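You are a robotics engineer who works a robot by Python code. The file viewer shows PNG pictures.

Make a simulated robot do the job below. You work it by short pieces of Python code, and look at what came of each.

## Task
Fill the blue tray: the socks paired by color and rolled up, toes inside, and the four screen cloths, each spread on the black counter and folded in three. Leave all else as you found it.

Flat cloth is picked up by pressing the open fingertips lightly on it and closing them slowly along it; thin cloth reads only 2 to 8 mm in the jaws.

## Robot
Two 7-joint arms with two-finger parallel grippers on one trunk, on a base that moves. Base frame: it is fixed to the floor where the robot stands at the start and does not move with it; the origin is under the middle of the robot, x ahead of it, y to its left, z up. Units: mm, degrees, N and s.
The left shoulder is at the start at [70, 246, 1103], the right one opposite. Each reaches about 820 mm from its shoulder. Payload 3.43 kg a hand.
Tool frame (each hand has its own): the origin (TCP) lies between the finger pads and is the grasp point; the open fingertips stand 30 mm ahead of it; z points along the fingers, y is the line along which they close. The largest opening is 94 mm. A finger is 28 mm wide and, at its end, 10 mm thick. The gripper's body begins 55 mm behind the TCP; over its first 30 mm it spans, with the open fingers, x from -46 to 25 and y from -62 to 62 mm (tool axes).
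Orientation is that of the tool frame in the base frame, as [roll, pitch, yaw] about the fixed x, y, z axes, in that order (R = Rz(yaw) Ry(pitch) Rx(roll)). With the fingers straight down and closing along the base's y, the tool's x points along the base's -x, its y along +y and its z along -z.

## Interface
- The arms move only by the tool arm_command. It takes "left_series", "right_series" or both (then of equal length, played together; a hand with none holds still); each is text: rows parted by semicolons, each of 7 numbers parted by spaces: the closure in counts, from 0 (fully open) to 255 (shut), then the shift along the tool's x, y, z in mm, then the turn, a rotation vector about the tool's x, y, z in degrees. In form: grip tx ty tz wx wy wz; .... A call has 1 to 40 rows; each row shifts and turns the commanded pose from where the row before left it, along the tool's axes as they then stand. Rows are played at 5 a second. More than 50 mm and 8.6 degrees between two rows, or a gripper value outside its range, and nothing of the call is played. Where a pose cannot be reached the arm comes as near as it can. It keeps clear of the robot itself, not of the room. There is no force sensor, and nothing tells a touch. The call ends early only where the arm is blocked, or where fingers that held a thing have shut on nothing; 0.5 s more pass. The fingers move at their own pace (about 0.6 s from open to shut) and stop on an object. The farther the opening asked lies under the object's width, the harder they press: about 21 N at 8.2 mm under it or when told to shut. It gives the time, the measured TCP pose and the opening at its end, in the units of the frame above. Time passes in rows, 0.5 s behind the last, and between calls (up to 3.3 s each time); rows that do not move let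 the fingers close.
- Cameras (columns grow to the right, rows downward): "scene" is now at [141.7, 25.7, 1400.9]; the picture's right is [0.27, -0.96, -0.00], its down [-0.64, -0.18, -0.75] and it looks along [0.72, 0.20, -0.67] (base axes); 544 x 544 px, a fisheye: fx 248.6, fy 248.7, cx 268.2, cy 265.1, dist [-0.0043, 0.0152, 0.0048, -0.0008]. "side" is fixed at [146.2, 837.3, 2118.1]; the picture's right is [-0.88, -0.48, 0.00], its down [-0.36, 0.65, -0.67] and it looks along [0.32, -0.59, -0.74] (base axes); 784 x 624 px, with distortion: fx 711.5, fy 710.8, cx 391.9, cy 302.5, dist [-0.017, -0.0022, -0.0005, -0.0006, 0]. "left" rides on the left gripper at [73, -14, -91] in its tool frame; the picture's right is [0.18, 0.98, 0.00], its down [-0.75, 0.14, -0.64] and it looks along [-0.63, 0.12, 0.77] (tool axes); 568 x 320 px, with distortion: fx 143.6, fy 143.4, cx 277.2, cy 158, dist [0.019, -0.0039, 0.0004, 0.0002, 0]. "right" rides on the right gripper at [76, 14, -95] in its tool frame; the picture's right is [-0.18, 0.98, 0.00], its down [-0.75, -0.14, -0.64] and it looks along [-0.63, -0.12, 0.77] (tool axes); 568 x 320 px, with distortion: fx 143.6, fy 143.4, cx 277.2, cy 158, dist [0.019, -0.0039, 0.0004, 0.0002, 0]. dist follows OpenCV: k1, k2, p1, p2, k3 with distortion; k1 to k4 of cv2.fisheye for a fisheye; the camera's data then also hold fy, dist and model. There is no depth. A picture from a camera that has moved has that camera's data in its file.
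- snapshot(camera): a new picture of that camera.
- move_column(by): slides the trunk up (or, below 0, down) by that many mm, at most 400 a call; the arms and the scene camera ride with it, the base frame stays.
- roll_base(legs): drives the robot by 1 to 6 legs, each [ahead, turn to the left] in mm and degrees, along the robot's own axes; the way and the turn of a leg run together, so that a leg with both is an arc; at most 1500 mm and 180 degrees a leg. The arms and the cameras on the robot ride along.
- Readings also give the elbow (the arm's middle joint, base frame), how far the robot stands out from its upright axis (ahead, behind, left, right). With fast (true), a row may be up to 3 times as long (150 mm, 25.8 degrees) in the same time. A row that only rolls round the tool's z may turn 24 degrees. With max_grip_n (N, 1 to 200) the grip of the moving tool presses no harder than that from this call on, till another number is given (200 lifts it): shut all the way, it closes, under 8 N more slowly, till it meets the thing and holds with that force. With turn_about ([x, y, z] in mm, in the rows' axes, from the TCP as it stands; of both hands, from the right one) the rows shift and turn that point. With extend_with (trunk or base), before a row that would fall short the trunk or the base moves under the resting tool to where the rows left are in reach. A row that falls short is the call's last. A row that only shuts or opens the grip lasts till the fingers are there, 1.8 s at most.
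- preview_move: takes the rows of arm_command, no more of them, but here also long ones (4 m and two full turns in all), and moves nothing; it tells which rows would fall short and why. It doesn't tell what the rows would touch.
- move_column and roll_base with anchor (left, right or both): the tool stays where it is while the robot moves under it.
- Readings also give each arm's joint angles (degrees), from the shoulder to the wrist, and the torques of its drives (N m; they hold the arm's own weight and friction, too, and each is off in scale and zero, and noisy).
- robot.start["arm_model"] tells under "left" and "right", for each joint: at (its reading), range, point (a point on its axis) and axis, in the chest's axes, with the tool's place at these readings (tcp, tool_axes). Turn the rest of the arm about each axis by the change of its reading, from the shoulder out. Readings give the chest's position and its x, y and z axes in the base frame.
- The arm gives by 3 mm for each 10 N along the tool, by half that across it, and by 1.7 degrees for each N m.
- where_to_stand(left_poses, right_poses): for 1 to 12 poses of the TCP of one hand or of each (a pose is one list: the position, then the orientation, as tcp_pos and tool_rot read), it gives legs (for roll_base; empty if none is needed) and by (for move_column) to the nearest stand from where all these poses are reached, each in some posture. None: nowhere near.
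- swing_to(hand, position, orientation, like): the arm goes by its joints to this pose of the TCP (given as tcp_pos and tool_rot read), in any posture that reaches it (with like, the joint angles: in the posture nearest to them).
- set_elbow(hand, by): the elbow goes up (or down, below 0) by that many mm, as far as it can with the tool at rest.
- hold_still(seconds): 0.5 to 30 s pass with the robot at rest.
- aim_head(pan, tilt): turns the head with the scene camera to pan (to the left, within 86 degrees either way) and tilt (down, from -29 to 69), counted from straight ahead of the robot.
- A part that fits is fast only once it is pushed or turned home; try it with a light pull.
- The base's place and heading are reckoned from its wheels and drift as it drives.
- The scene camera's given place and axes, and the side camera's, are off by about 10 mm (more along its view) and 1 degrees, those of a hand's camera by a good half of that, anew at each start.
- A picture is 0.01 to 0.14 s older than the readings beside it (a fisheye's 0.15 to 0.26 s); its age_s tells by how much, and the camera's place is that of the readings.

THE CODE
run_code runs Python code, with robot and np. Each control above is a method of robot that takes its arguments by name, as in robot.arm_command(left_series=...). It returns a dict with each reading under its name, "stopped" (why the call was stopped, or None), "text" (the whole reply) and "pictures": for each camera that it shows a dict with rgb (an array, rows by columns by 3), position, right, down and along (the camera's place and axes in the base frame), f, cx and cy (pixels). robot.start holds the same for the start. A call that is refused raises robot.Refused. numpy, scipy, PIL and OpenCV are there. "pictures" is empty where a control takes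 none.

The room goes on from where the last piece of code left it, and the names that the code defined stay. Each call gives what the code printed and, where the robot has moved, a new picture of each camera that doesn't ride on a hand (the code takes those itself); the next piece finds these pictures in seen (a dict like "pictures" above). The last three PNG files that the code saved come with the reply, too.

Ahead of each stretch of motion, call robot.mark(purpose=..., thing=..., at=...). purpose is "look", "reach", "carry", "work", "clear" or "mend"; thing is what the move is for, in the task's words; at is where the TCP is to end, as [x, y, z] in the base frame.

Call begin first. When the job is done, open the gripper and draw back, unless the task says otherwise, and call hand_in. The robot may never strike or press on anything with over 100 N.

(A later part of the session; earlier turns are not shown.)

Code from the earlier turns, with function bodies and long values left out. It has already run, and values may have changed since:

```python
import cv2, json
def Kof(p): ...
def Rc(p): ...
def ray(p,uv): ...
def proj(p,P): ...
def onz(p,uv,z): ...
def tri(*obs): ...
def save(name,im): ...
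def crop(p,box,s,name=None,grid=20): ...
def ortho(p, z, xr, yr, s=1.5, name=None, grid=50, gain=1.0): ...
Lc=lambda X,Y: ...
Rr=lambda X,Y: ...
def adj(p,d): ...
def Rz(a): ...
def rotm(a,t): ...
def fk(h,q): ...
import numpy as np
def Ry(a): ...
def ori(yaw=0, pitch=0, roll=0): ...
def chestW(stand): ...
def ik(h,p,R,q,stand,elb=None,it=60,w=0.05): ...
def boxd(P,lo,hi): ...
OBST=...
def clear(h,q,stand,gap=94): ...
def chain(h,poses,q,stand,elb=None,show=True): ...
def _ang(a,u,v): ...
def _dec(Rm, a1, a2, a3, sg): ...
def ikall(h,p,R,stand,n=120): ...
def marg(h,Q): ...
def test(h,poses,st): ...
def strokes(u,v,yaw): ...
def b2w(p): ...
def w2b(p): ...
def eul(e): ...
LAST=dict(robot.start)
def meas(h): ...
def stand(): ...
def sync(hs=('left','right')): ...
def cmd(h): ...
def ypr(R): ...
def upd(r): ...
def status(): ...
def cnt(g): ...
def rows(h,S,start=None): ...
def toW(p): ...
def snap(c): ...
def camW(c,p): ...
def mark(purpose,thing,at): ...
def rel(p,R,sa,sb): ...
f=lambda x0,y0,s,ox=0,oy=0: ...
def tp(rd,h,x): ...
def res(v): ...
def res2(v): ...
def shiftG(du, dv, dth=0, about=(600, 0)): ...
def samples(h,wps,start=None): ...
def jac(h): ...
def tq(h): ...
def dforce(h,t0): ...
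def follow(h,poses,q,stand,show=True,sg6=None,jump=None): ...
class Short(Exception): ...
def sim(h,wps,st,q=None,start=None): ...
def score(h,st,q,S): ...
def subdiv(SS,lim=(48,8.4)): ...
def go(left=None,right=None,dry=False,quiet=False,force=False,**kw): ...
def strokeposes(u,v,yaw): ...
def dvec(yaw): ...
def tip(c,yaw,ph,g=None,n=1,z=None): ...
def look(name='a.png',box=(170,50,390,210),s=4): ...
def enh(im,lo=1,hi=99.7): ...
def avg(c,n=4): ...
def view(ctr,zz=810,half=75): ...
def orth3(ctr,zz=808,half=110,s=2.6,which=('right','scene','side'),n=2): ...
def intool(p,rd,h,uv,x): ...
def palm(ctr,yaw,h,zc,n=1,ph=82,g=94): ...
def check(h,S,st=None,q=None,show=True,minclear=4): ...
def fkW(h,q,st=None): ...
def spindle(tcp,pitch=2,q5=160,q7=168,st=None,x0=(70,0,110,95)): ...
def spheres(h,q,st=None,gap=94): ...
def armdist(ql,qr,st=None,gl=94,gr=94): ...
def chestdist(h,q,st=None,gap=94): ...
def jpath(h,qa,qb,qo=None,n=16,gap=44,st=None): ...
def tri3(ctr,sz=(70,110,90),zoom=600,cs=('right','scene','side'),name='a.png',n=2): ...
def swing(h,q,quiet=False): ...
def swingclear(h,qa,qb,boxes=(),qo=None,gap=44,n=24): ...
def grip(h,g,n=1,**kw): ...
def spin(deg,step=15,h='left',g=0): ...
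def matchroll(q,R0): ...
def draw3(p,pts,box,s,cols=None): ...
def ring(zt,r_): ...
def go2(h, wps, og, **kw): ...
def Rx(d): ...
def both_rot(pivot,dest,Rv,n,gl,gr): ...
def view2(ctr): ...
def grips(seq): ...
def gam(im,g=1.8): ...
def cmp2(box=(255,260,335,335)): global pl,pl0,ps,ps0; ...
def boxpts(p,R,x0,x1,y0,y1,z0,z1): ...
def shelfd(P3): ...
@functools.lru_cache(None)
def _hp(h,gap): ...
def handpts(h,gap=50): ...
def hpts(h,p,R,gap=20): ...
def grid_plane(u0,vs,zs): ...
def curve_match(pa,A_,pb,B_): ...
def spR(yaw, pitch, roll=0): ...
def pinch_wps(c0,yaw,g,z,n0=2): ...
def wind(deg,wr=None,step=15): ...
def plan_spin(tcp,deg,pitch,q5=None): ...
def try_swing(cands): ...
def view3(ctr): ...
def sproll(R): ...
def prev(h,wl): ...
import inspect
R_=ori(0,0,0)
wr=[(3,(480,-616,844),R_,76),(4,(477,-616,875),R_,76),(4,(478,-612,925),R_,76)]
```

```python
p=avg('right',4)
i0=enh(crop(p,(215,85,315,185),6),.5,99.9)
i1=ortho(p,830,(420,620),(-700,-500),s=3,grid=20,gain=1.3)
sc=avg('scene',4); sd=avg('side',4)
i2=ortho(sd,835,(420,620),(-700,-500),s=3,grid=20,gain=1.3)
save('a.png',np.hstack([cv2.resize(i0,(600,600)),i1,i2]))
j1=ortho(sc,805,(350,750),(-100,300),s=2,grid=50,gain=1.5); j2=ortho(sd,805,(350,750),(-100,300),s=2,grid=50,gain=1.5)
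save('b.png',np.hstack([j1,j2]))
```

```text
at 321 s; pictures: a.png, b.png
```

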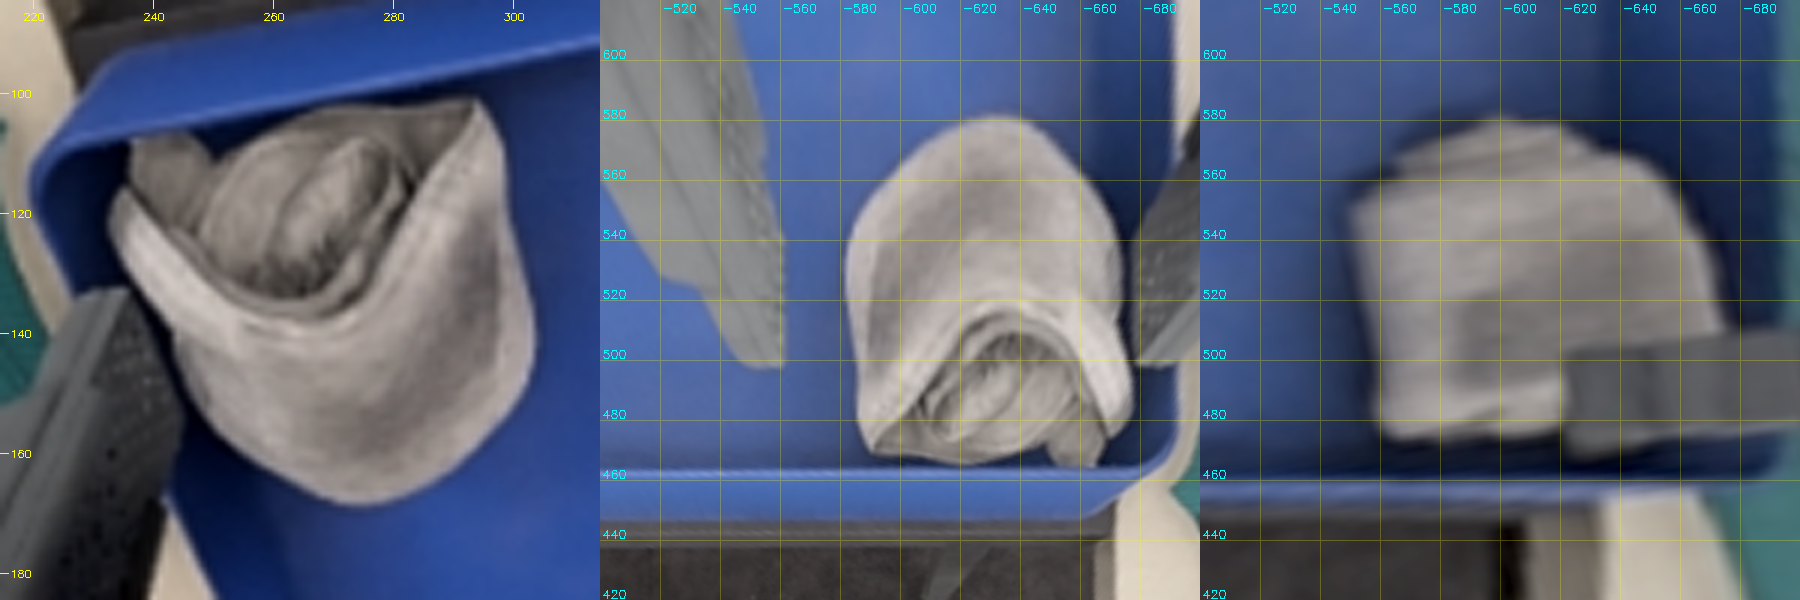

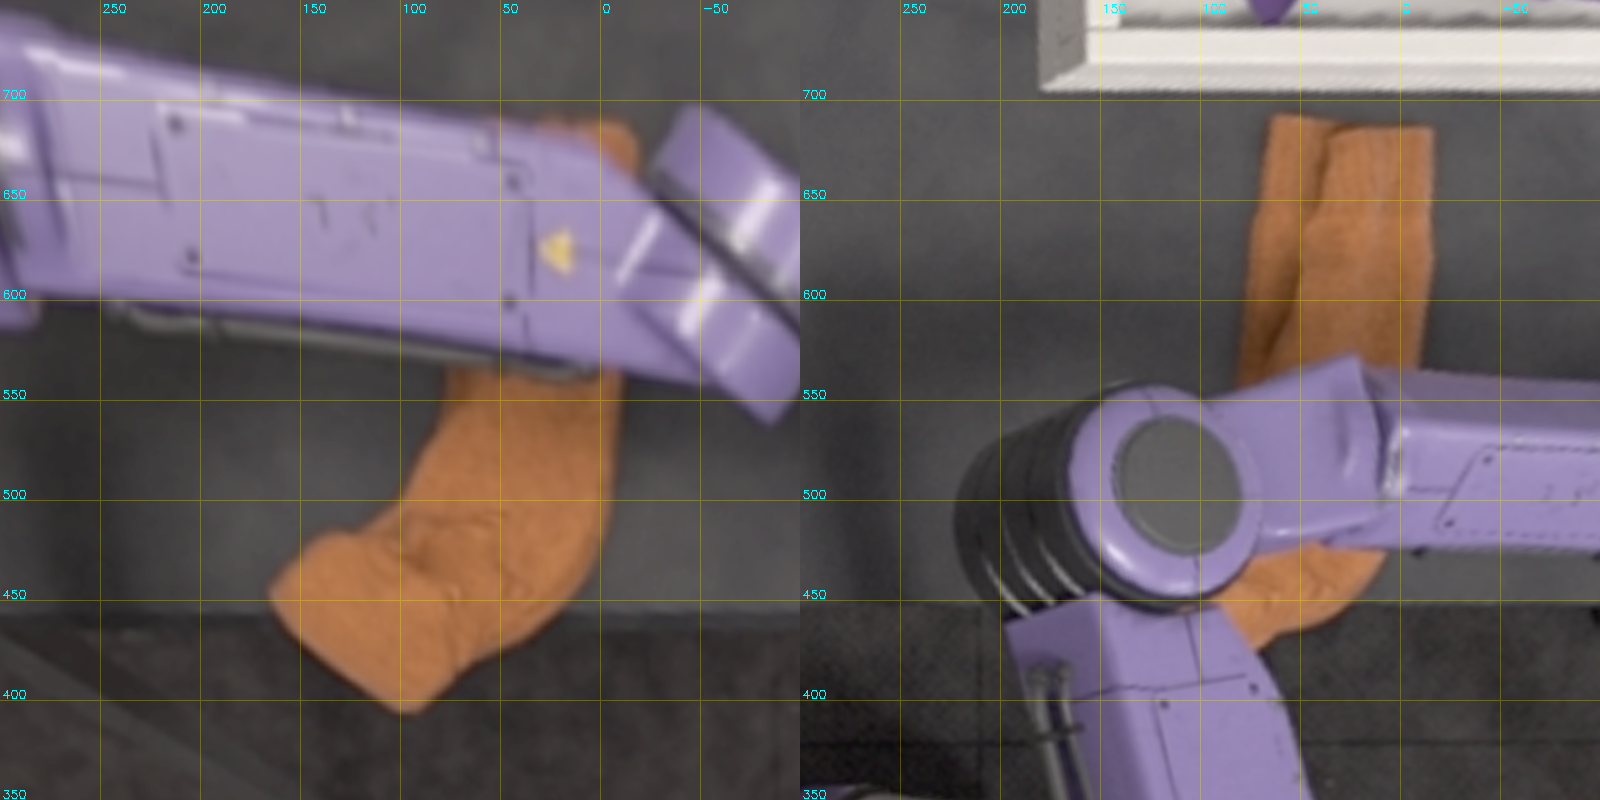

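```python
st=stand(); print(st)
for tcp,pit in [((362,-178,897),-7),((415,-230,735),-12),((415,-230,735),-18),((415,-200,735),-15),((415,-260,735),-15),((415,-230,720),-18),((400,-200,800),-12)]:
    q,p,R,E,c=spindle(np.array(tcp,float),pitch=pit,q5=150,q7=87,x0=(60,10,80,100))
    print(tcp,pit,'q',q.round(),'cost',round(c,1),'ypr',np.round(sproll(R)),'elb',E.round(),clear('left',q,st,60)[:2],'chest',chestdist('left',q))
print(LAST['text'])
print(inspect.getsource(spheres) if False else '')
p=sc; save('a.png',enh(crop(p,(120,300,420,480),5),.5,99.5))
```

```text
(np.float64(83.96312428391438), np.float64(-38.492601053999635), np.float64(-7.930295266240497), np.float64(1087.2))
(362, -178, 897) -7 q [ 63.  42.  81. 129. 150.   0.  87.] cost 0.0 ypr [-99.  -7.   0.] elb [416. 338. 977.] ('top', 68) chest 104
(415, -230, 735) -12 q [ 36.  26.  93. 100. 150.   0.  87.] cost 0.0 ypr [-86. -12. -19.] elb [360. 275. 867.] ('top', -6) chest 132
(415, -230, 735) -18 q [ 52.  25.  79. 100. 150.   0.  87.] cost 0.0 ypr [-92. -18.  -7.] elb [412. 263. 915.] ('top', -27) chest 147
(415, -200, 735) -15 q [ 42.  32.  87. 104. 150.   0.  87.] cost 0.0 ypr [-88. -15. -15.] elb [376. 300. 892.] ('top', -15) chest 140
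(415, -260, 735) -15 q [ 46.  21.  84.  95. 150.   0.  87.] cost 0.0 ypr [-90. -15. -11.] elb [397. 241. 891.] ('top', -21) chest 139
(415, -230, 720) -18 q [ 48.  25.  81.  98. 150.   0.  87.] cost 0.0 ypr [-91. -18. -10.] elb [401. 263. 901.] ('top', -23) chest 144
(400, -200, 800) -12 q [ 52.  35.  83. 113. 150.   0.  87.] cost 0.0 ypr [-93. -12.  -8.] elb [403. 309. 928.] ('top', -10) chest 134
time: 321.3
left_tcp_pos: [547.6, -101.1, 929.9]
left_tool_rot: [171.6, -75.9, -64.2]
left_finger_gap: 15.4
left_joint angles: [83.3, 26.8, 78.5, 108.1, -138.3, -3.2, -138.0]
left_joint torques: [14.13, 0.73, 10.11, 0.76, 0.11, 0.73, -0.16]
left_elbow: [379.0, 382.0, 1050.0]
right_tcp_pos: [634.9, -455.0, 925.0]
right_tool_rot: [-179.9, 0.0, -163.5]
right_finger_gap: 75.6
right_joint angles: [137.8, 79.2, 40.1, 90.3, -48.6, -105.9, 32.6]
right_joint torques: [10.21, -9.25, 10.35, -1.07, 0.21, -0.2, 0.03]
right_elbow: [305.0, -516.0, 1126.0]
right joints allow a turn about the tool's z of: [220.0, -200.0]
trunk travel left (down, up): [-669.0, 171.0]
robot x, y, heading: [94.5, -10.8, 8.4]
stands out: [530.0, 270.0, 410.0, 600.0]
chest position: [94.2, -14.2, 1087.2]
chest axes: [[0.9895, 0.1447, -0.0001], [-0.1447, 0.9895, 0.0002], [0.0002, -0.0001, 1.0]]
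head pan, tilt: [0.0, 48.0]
at 321 s; pictures: a.png
```

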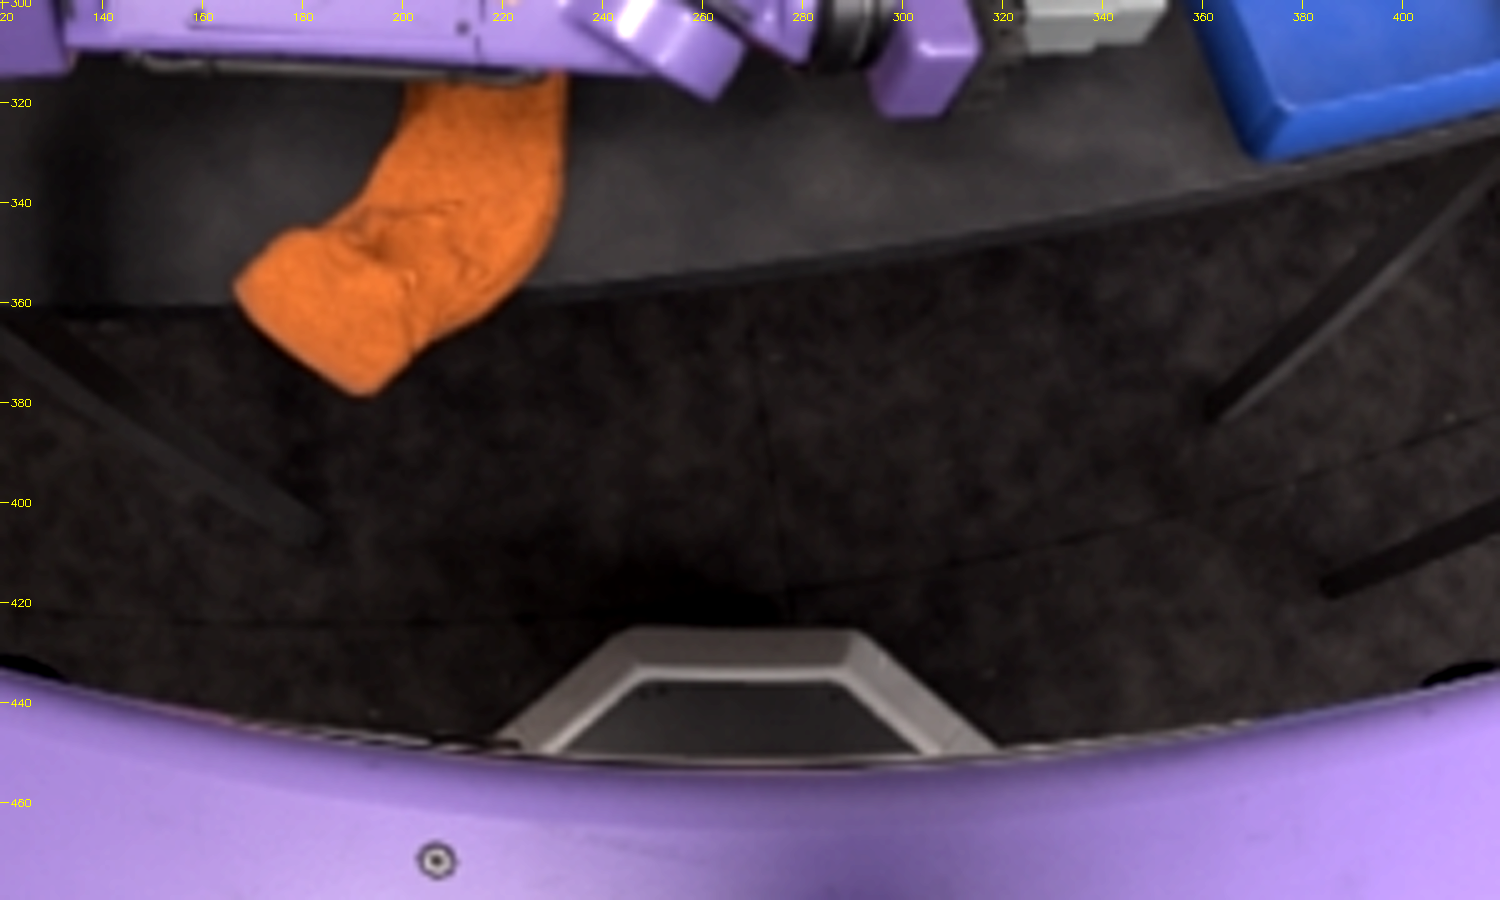

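```python
q0=np.array(LAST['left_joint angles']); qr=np.array(LAST['right_joint angles'])
for yaw in (90,-90):
    Q,E=ikall('left',np.array([645,26,885.]),ori(yaw,0,0),st,180)
    for sg in (1,-1):
        k=(np.sign(Q[:,5])==sg)&(marg('left',Q)>8)
        if not k.any(): continue
        Qk,Ek=Q[k],E[k]
        for i in np.argsort(Ek[:,2])[::max(1,len(Qk)//4)]:
            print(yaw,Qk[i].round(),Ek[i].round(),clear('left',Qk[i],st,40)[:2],'swing',swingclear('left',q0,Qk[i],(),qr,20))
```

```text
90 [  55.   23.  136.   89.  -11.  154. -103.] [436. 256. 949.] ('shelf', 48) swing [-18 267 194]
90 [ 79.  35. 103.  89.  41. 118. -69.] [ 455.  301. 1045.] ('shelf', 48) swing [  9 277 194]
90 [107.  32.  65.  89.  79.  90. -57.] [ 454.  291. 1152.] ('shelf', 38) swing [ 26 281 194]
90 [127.  17.  35.  89. 116.  67. -60.] [ 434.  230. 1238.] ('shelf', 16) swing [ 16 280 190]
90 [  55.   23.  136.   89.  -61. -154. -153.] [436. 256. 949.] ('shelf', 48) swing [ 47 285 194]
90 [  67.   31.  118.   89.  -62. -132. -163.] [ 449.  288. 1000.] ('shelf', 48) swing [ 48 285 194]
90 [130.  13.  30.  89. -22. -64. 152.] [ 428.  214. 1250.] ('shelf', 15) swing [ 15 285 181]
90 [135.   1.  18.  89.  -2. -57. 137.] [ 409.  160. 1272.] ('shelf', 15) swing [ 14 285 154]
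90 [137.  -9.   8.  89.  16. -56. 124.] [ 392.  116. 1277.] ('shelf', 16) swing [ -3 285 136]
-90 [ 55.  23. 136.  89. -11. 154.  77.] [436. 256. 949.] ('shelf', 48) swing [-18 266 194]
-90 [ 79.  35. 103.  89.  41. 118. 111.] [ 455.  301. 1045.] ('shelf', 48) swing [  9 276 194]
-90 [107.  32.  65.  89.  79.  90. 123.] [ 454.  291. 1152.] ('shelf', 38) swing [ 22 281 194]
-90 [127.  17.  35.  89. 116.  67. 120.] [ 434.  230. 1238.] ('shelf', 16) swing [ 16 280 190]
-90 [  55.   23.  136.   89.  -61. -154.   27.] [436. 256. 949.] ('shelf', 48) swing [ 47 284 194]
-90 [  81.   35.  100.   89.  -59. -116.    9.] [ 456.  302. 1052.] ('shelf', 48) swing [ 48 285 194]
-90 [110.  31.  61.  89. -46. -87.  -6.] [ 453.  286. 1165.] ('shelf', 34) swing [ 34 285 194]
-90 [130.  13.  30.  89. -22. -64. -28.] [ 428.  214. 1250.] ('shelf', 15) swing [ 15 285 181]
-90 [137.  -6.  11.  89.  11. -56. -52.] [ 397.  128. 1277.] ('shelf', 15) swing [ -1 285 141]
at 321 s; pictures: none, as the robot has not moved
```

```python
def oriW(yaw,tu=0,tv=0):
    # yaw about z, then tilt fingers toward +u by tu and toward +v by tv (world axes)
    return Rx(tv)@Ry(-tu)@ori(yaw,0,0)
print(oriW(-90,20,0)[:,2].round(2),oriW(-90,0,20)[:,2].round(2))
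def tipW(c,yaw,tu=0,tv=0,g=None,n=1):
    R=oriW(yaw,tu,tv); return (n,np.array(c,float)-30*R[:,2],R,g)
qs_=spindle(np.array((362,-178,897.)),pitch=-7,q5=150,q7=87)[0]
for qa in ([90,34,87,89,-56,-108,4],[90,34,87,89,52,108,116]):
    Q,E=ikall('left',np.array([635,28,885.]),ori(-90,0,0),st,180); qa=Q[((Q-qa)**2).sum(1).argmin()]
    print('start',qa.round(),swingclear('left',q0,qa,(),qr,20))
    wl=[tipW((655,26,803),-90,n=4),tipW((640,15,850),-90,5,n=3),tipW((530,-20,960),-90,15,n=6),tipW((425,-110,985),-90,15,n=6),tipW((440,-160,900),-90,15,n=5),tipW((520,-160,840),-85,20,n=5),tipW((730,-120,820),-70,30,n=10)]
    S=samples('left',wl,start=fkW('left',qa)[:2]); o=follow('left',[(s[0],s[1]) for s in S],qa,st,False,jump=45)
    for s,x in list(zip(S,o))[2::3]: print('  ',s[0].round(),None if x is None else (x[0].round(),x[1][:2],chestdist('left',x[0])))
    if o[-1]: print('to spindle',swingclear('left',o[-1][0],qs_,(),qr,40))
```

```text
[ 0.34  0.   -0.94] [ 0.    0.34 -0.94]
start [  90.   37.   88.   92.  -56. -107.    6.] [ 48 285 194]
   [652.  27. 840.] (array([  86.,   34.,   87.,   86.,  -62., -101.,    1.]), ('top', 92), 242)
   [646.  20. 860.] (array([  88.,   35.,   87.,   90.,  -63., -102.,    5.]), ('shelf', 73), 241)
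   [608.   6. 920.] (array([  94.,   38.,   88.,  103.,  -61., -106.,   16.]), ('shelf', 21), 230)
   [542. -12. 979.] (array([ 105.,   39.,   88.,  116.,  -54., -110.,   31.]), ('shelf', 55), 191)
   [ 479.  -45. 1001.] (array([ 111.,   32.,   89.,  122.,  -48., -111.,   44.]), ('shelf', 103), 154)
   [ 422.  -96. 1013.] (array([ 117.,   20.,   90.,  120.,  -43., -109.,   53.]), ('shelf', 103), 106)
   [ 420. -136.  991.] (array([ 114.,   12.,   88.,  114.,  -48., -107.,   54.]), ('shelf', 96), 108)
   [ 432. -160.  929.] (array([ 106.,    7.,   83.,  110.,  -59., -103.,   53.]), ('shelf', 85), 123)
   [ 472. -160.  886.] (array([102.,   7.,  78., 107., -69., -98.,  52.]), ('shelf', 85), 153)
   [ 529. -159.  864.] (array([ 96.,   8.,  77.,  99., -77., -97.,  48.]), ('shelf', 90), 187)
   [ 599. -147.  855.] (array([ 95.,  10.,  76.,  91., -83., -91.,  41.]), ('top', 79), 198)
   [ 670. -131.  850.] (array([ 92.,  10.,  76.,  80., -88., -85.,  34.]), ('top', 68), 201)
   [ 715. -120.  846.] (array([ 91.,   9.,  76.,  72., -92., -81.,  32.]), ('top', 60), 199)
to spindle [ 12 235 108]
start [ 88.  37.  90.  92.  54. 109. 118.] [ 18 279 194]
   [652.  27. 840.] (array([ 84.,  34.,  89.,  86.,  53., 103., 117.]), ('top', 92), 242)
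   [646.  20. 860.] (array([ 86.,  36.,  90.,  90.,  51., 103., 121.]), ('shelf', 73), 241)
   [608.   6. 920.] (array([ 92.,  38.,  91., 103.,  49., 108., 128.]), ('shelf', 21), 231)
   [542. -12. 979.] (array([100.,  38.,  93., 116.,  50., 115., 137.]), ('shelf', 55), 193)
   [ 479.  -45. 1001.] (array([102.,  32.,  97., 122.,  50., 121., 147.]), ('shelf', 97), 154)
   [ 422.  -96. 1013.] (array([103.,  19., 100., 120.,  49., 126., 155.]), ('shelf', 84), 106)
   [ 420. -136.  991.] (array([101.,  11.,  97., 114.,  47., 123., 158.]), ('shelf', 82), 108)
   [ 432. -160.  929.] (array([ 94.,   7.,  91., 110.,  41., 118., 161.]), ('shelf', 93), 123)
   [ 472. -160.  886.] (array([ 88.,   9.,  88., 107.,  32., 114., 161.]), ('shelf', 110), 153)
   [ 529. -159.  864.] (array([ 85.,  10.,  87.,  99.,  29., 109., 159.]), ('top', 93), 187)
   [ 599. -147.  855.] (array([ 84.,  12.,  87.,  91.,  28., 102., 158.]), ('top', 79), 198)
   [ 670. -131.  850.] (array([ 83.,  12.,  88.,  80.,  28.,  95., 157.]), ('top', 68), 201)
   [ 715. -120.  846.] (array([ 82.,  11.,  88.,  72.,  28.,  89., 158.]), ('top', 60), 199)
to spindle [-16 235 108]
at 321 s; pictures: none, as the robot has not moved
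```

```python
Q,E=ikall('left',np.array([635,28,885.]),ori(-90,0,0),st,180); qa=Q[((Q-np.array([90,34,87,89,-56,-108,4]))**2).sum(1).argmin()]
mark('reach','orange socks (cuffs)',(655,26,833))
swing('left',qa)
p=avg('left',3); sc=avg('scene',3); sd=avg('side',3)
save('a.png',np.hstack([enh(crop(p,(100,0,460,320),2.5),.5,99.9),ortho(p,806,(380,780),(-100,250),s=2,grid=25,gain=1.5)]))
```

```text
[]
t 324.3 stand [  83.9  -38.3   -7.9 1089.9]
left [635.2  27.6 884.7] ypr [-89.9  -0.    0.1] gap 15.4 dcmd [0. 0. 0.] q [  94.   37.   82.   92.  -55. -102.    4.] ('shelf', 49, array([ 455.,  310., 1105.]))
right [ 479.8 -612.6  925.1] ypr [ 0.3 -0.1 -0.1] gap 75.6 dcmd [ 1.8 -0.6  0.1] q [ 135.   80.   43.   90.  -49. -106.   33.] ('trayN', 39, array([ 146., -579., 1125.]))
at 324 s; pictures: scene, side, a.png
```

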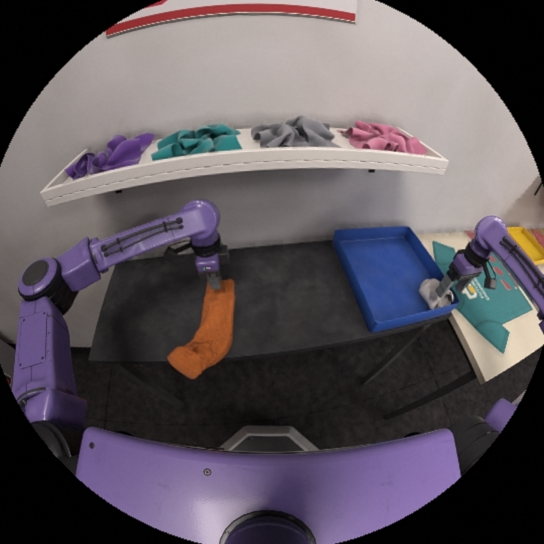

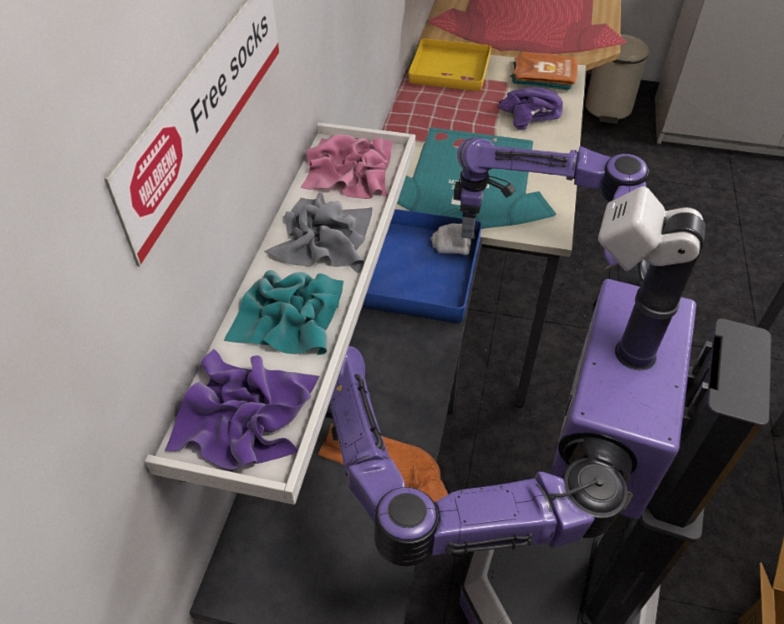

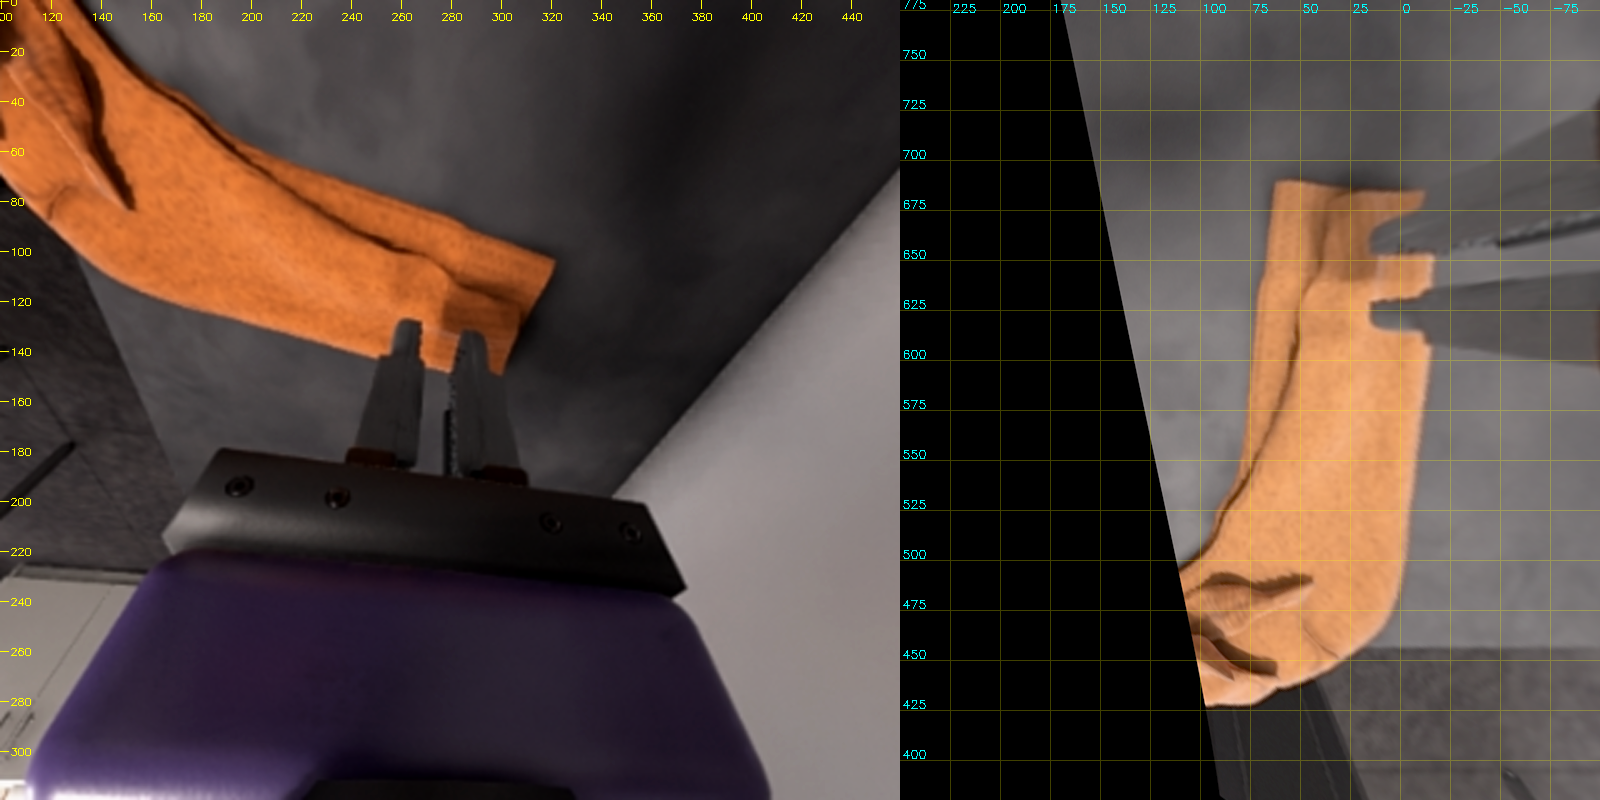

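```python
wl=pinch_wps((648,23),-90,38,802.0,n0=3)
go(left=wl)
p=avg('left',2)
save('a.png',enh(crop(p,(160,40,400,220),4),.5,99.9))
```

```text
t 333.2 stand [  83.6  -38.5   -7.9 1091.4]
left [647.7  22.7 835.6] ypr [-90.3   0.1  -0.1] gap 5.1 dcmd [-0.3 -0.3  1. ] q [ 89.  34.  81.  86. -61. -96.  -0.] ('top', 87, array([ 460.,  296., 1081.]))
right [ 479.5 -612.7  925.1] ypr [ 0.2 -0.  -0.1] gap 75.6 dcmd [ 1.5 -0.7  0.1] q [ 135.   80.   43.   90.  -49. -106.   33.] ('trayN', 40, array([ 146., -580., 1127.]))
at 333 s; pictures: scene, side, a.png
```

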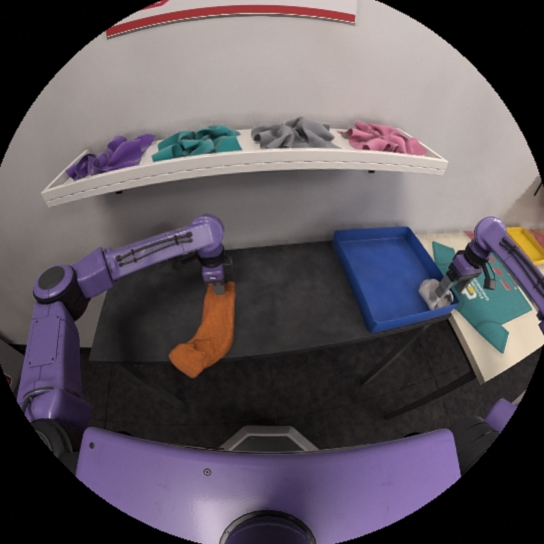

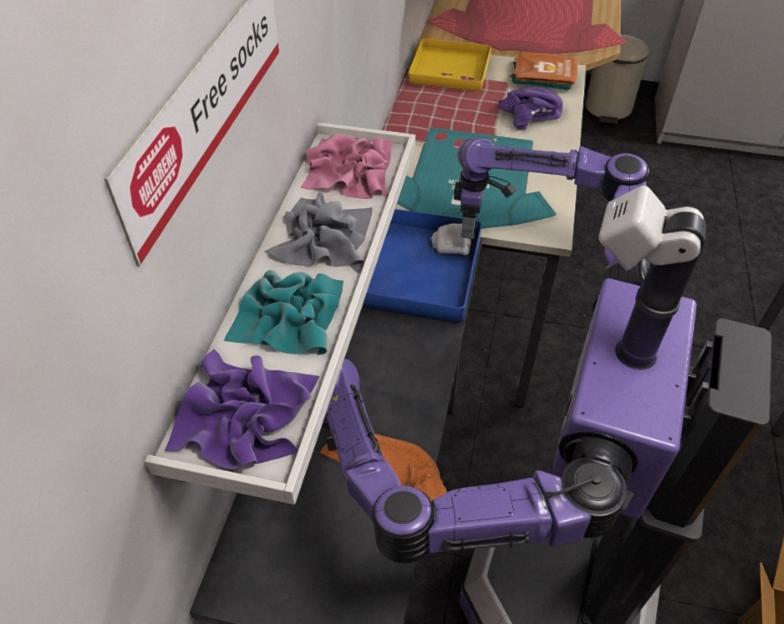

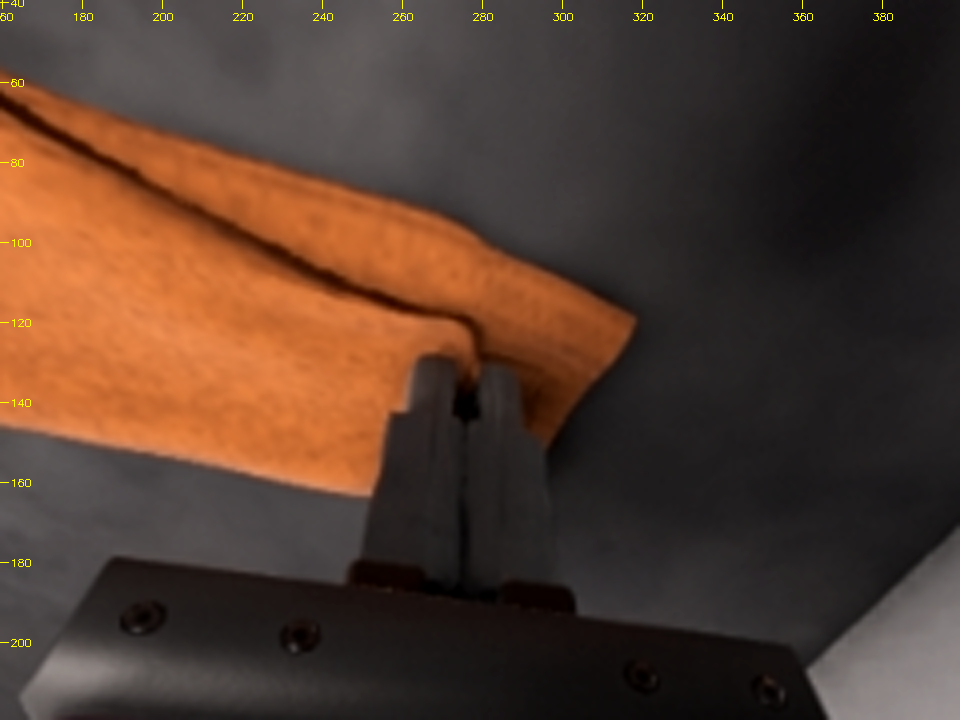

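```python
mark('work','orange socks (line up the cuffs)',(652,41,842))
go(left=[tip((650,28),-90,0,0,n=2,z=816),tip((654,41),-90,0,0,n=3,z=812)])
p=avg('left',2); sc=avg('scene',2)
save('a.png',np.hstack([enh(crop(p,(130,20,400,220),4),.5,99.9),ortho(p,806,(380,780),(-100,250),s=2,grid=25,gain=1.5)]))
```

```text
t 334.6 stand [  84.   -38.4   -7.9 1091.4]
left [653.6  41.5 842.5] ypr [-90.3   0.1  -0.2] gap 4.6 dcmd [-0.4  0.5  0.5] q [ 90.  36.  81.  87. -60. -97.  -2.] ('shelf', 85, array([ 456.,  308., 1086.]))
right [ 479.8 -612.7  925.1] ypr [ 0.3 -0.1 -0.1] gap 75.6 dcmd [ 1.8 -0.7  0.1] q [ 135.   80.   43.   90.  -49. -106.   33.] ('trayN', 40, array([ 146., -580., 1127.]))
at 335 s; pictures: scene, side, a.png
```

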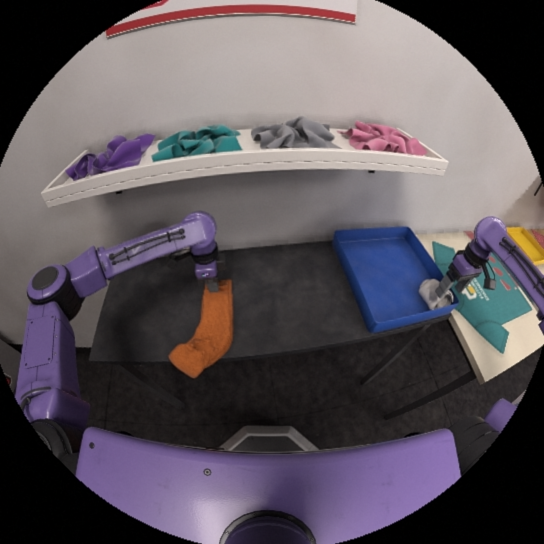

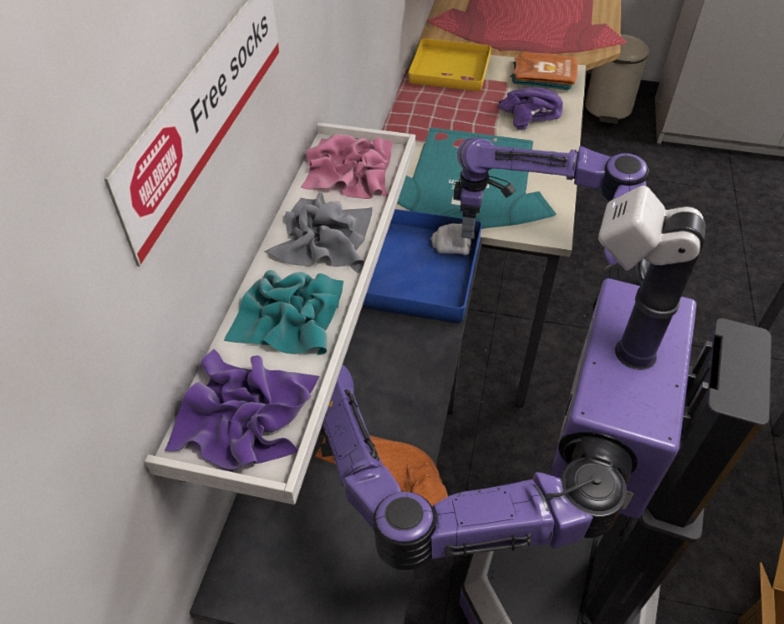

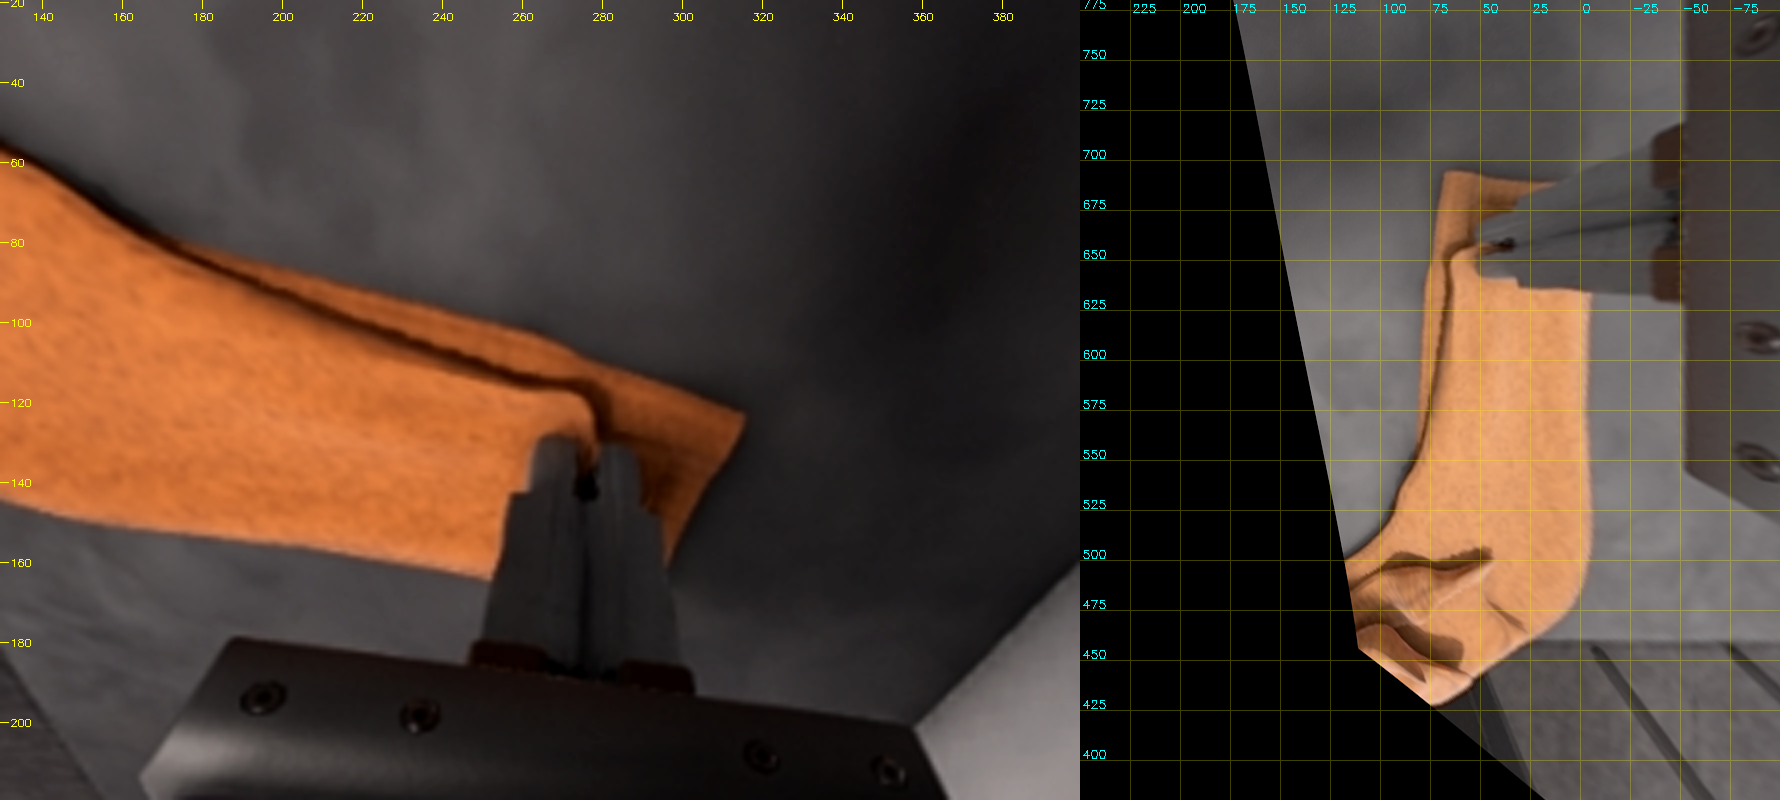

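```python
mark('mend','orange socks (pinch both cuffs)',(640,43,834))
wl=[tip((656,47),-90,0,0,n=2,z=809),tip((654,47),-90,0,30,n=2,z=812),tip((643,44),-90,0,46,n=2,z=818)]
go(left=wl)
p=avg('left',2)
save('a.png',np.hstack([enh(crop(p,(130,20,400,220),4),.5,99.9),ortho(p,806,(380,780),(-100,250),s=2,grid=25,gain=1.5)]))
```

```text
t 336.3 stand [  83.9  -38.5   -7.9 1088.5]
left [642.5  44.3 848.1] ypr [-90.2   0.1  -0.1] gap 46.2 dcmd [-0.5  0.3  0.1] q [ 91.  38.  81.  90. -60. -98.  -0.] ('shelf', 84, array([ 452.,  317., 1087.]))
right [ 479.8 -612.8  925.1] ypr [ 0.3 -0.1 -0.1] gap 75.6 dcmd [ 1.8 -0.8  0.1] q [ 135.   80.   44.   90.  -49. -107.   33.] ('trayN', 40, array([ 146., -580., 1124.]))
at 336 s; pictures: scene, side, a.png
```

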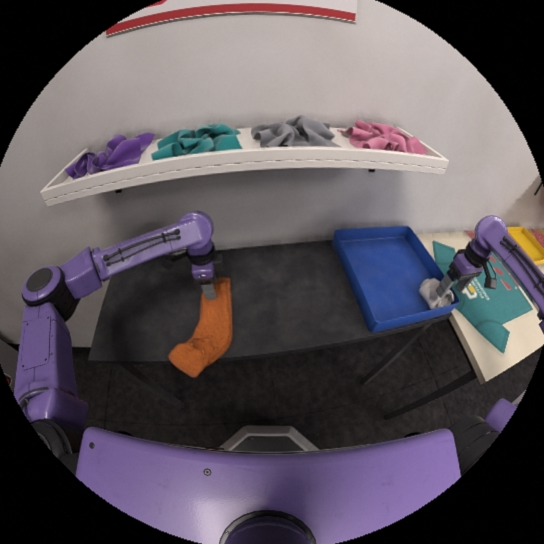

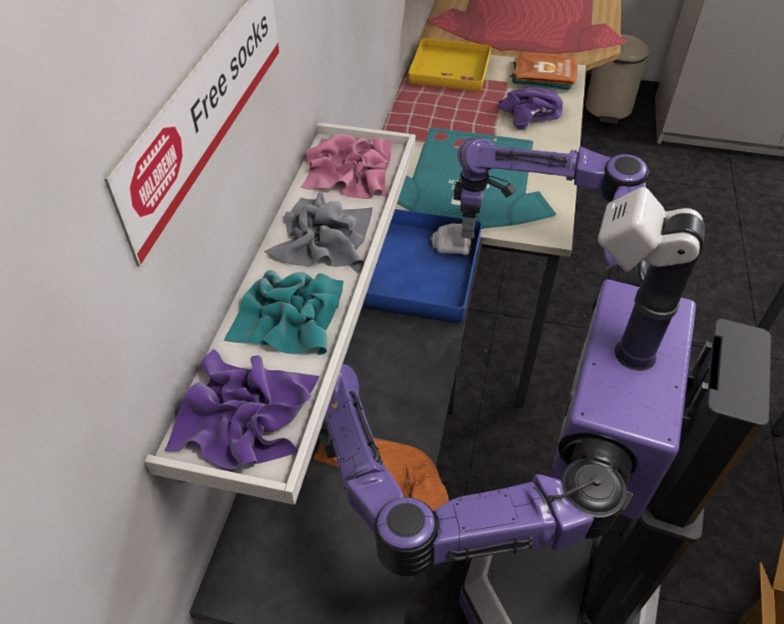

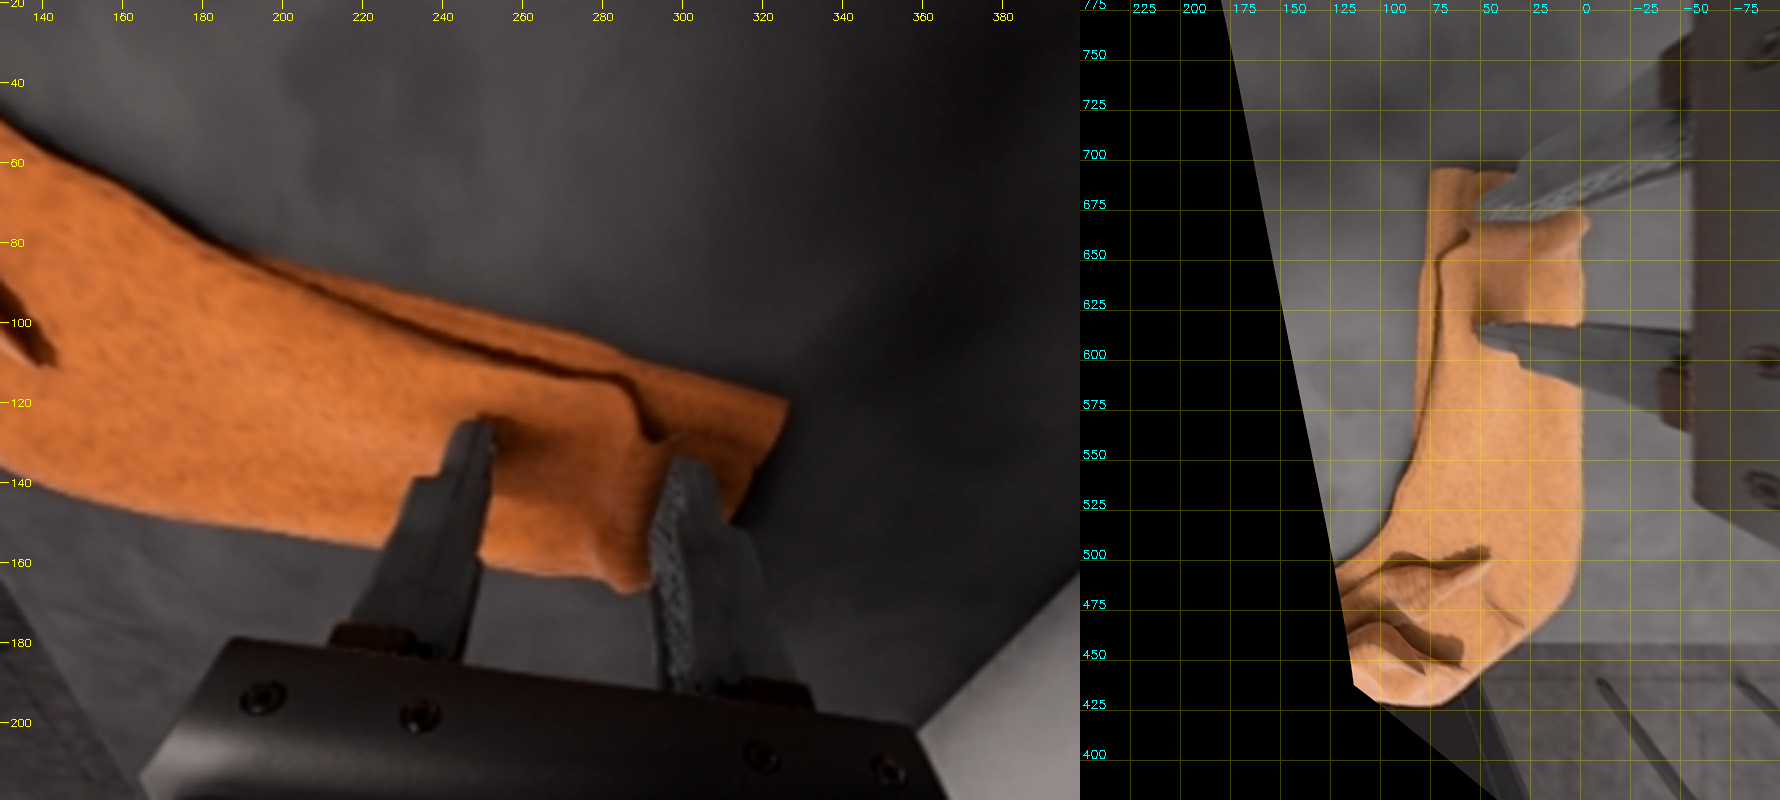

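```python
c=np.array([661,44.])
def T(z,tu,g,n,c=c): return tipW((c[0],c[1],z),-90,tu,0,g,n)
wl=[T(822,-2,53,2),T(804,-2.3,53,2),T(801.2,-2.3,53,1),T(800.8,-2.3,53,1),T(801.4,-1,14,7),T(802.4,0,0,3),T(803.6,0,0,2)]
go(left=wl)
p=avg('left',2)
save('a.png',enh(crop(p,(160,40,400,220),4),.5,99.9))
```

```text
t 340.0 stand [  83.5  -38.6   -7.9 1088.5]
left [660.4  43.9 834.5] ypr [-90.3   0.2  -0.3] gap 8.1 dcmd [-0.6 -0.1  0.9] q [ 90.  36.  80.  85. -60. -96.  -4.] ('top', 87, array([ 457.,  304., 1082.]))
right [ 479.4 -612.9  925.1] ypr [ 0.2 -0.  -0.1] gap 75.6 dcmd [ 1.4 -0.9  0.1] q [ 135.   80.   44.   90.  -49. -106.   33.] ('trayN', 40, array([ 145., -580., 1124.]))
at 340 s; pictures: scene, side, a.png
```

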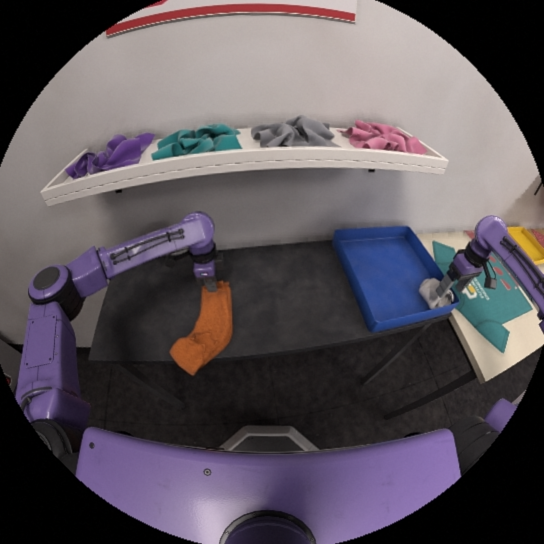

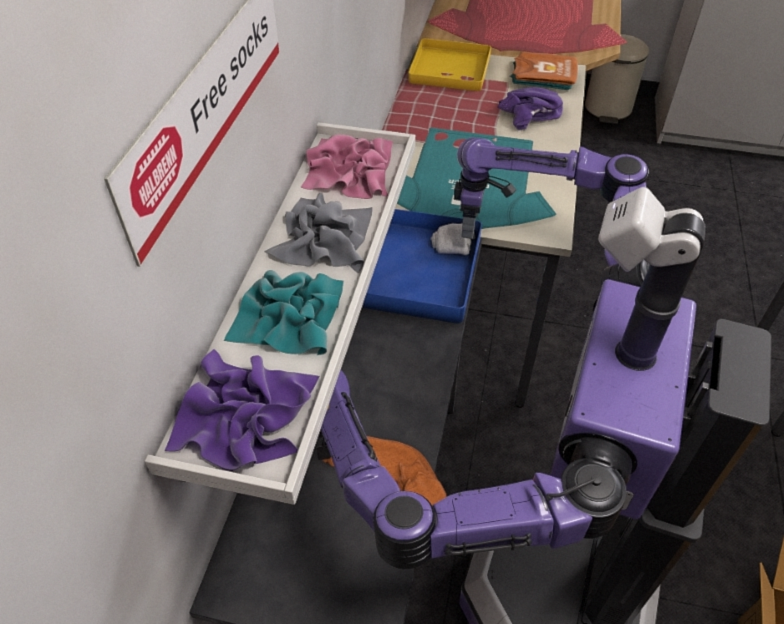

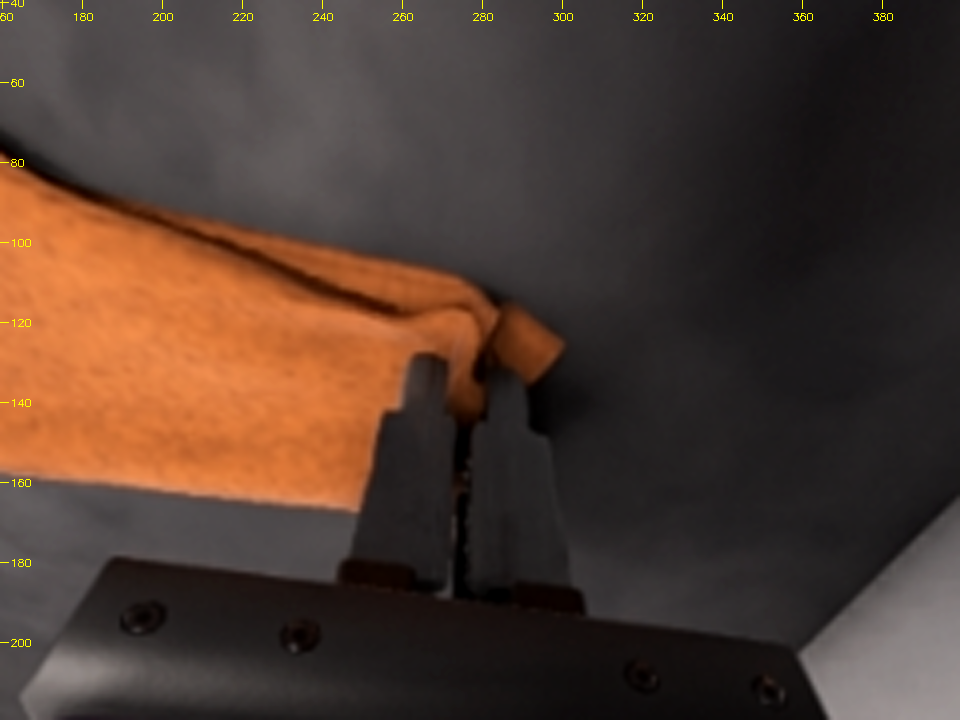

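```python
mark('work','orange socks (let the toes fall open, lay the pair flat)',(420,-90,1010))
wl=[tipW((650,42,835),-90,8,n=3),tipW((595,30,905),-90,20,n=4),tipW((510,5,965),-90,20,n=5),tipW((430,-45,985),-90,15,n=5),tipW((415,-90,975),-90,13,n=4)]
go(left=wl,dry=True)
go(left=wl)
P=tri3(np.array([430,-60,820.]),sz=(150,90,110),zoom=620,cs=('left','scene','side'))
```

```text
left step [26.  3.] added 0 left rows 21 bad [] clear (('shelf', 46), 5) margin 13.0 J4 maxdq 6.0 qend [ 118.   21.   88.  123.  -43. -105.   52.] elb [ 443.  235. 1221.]
t 344.7 stand [  84.   -38.7   -7.9 1089.2]
left [ 407.9  -89.2 1004.6] ypr [-90.2  -0.2  13.1] gap 7.8 dcmd [-0.3  0.8  0.4] q [ 120.   21.   86.  123.  -43. -103.   51.] ('shelf', 111, array([ 439.,  235., 1229.]))
right [ 479.8 -612.9  924.8] ypr [ 0.3 -0.1 -0.1] gap 75.6 dcmd [ 1.8 -0.9 -0.2] q [ 135.   80.   43.   90.  -49. -106.   33.] ('trayN', 39, array([ 146., -580., 1125.]))
at 347 s; pictures: scene, side, a.png
```

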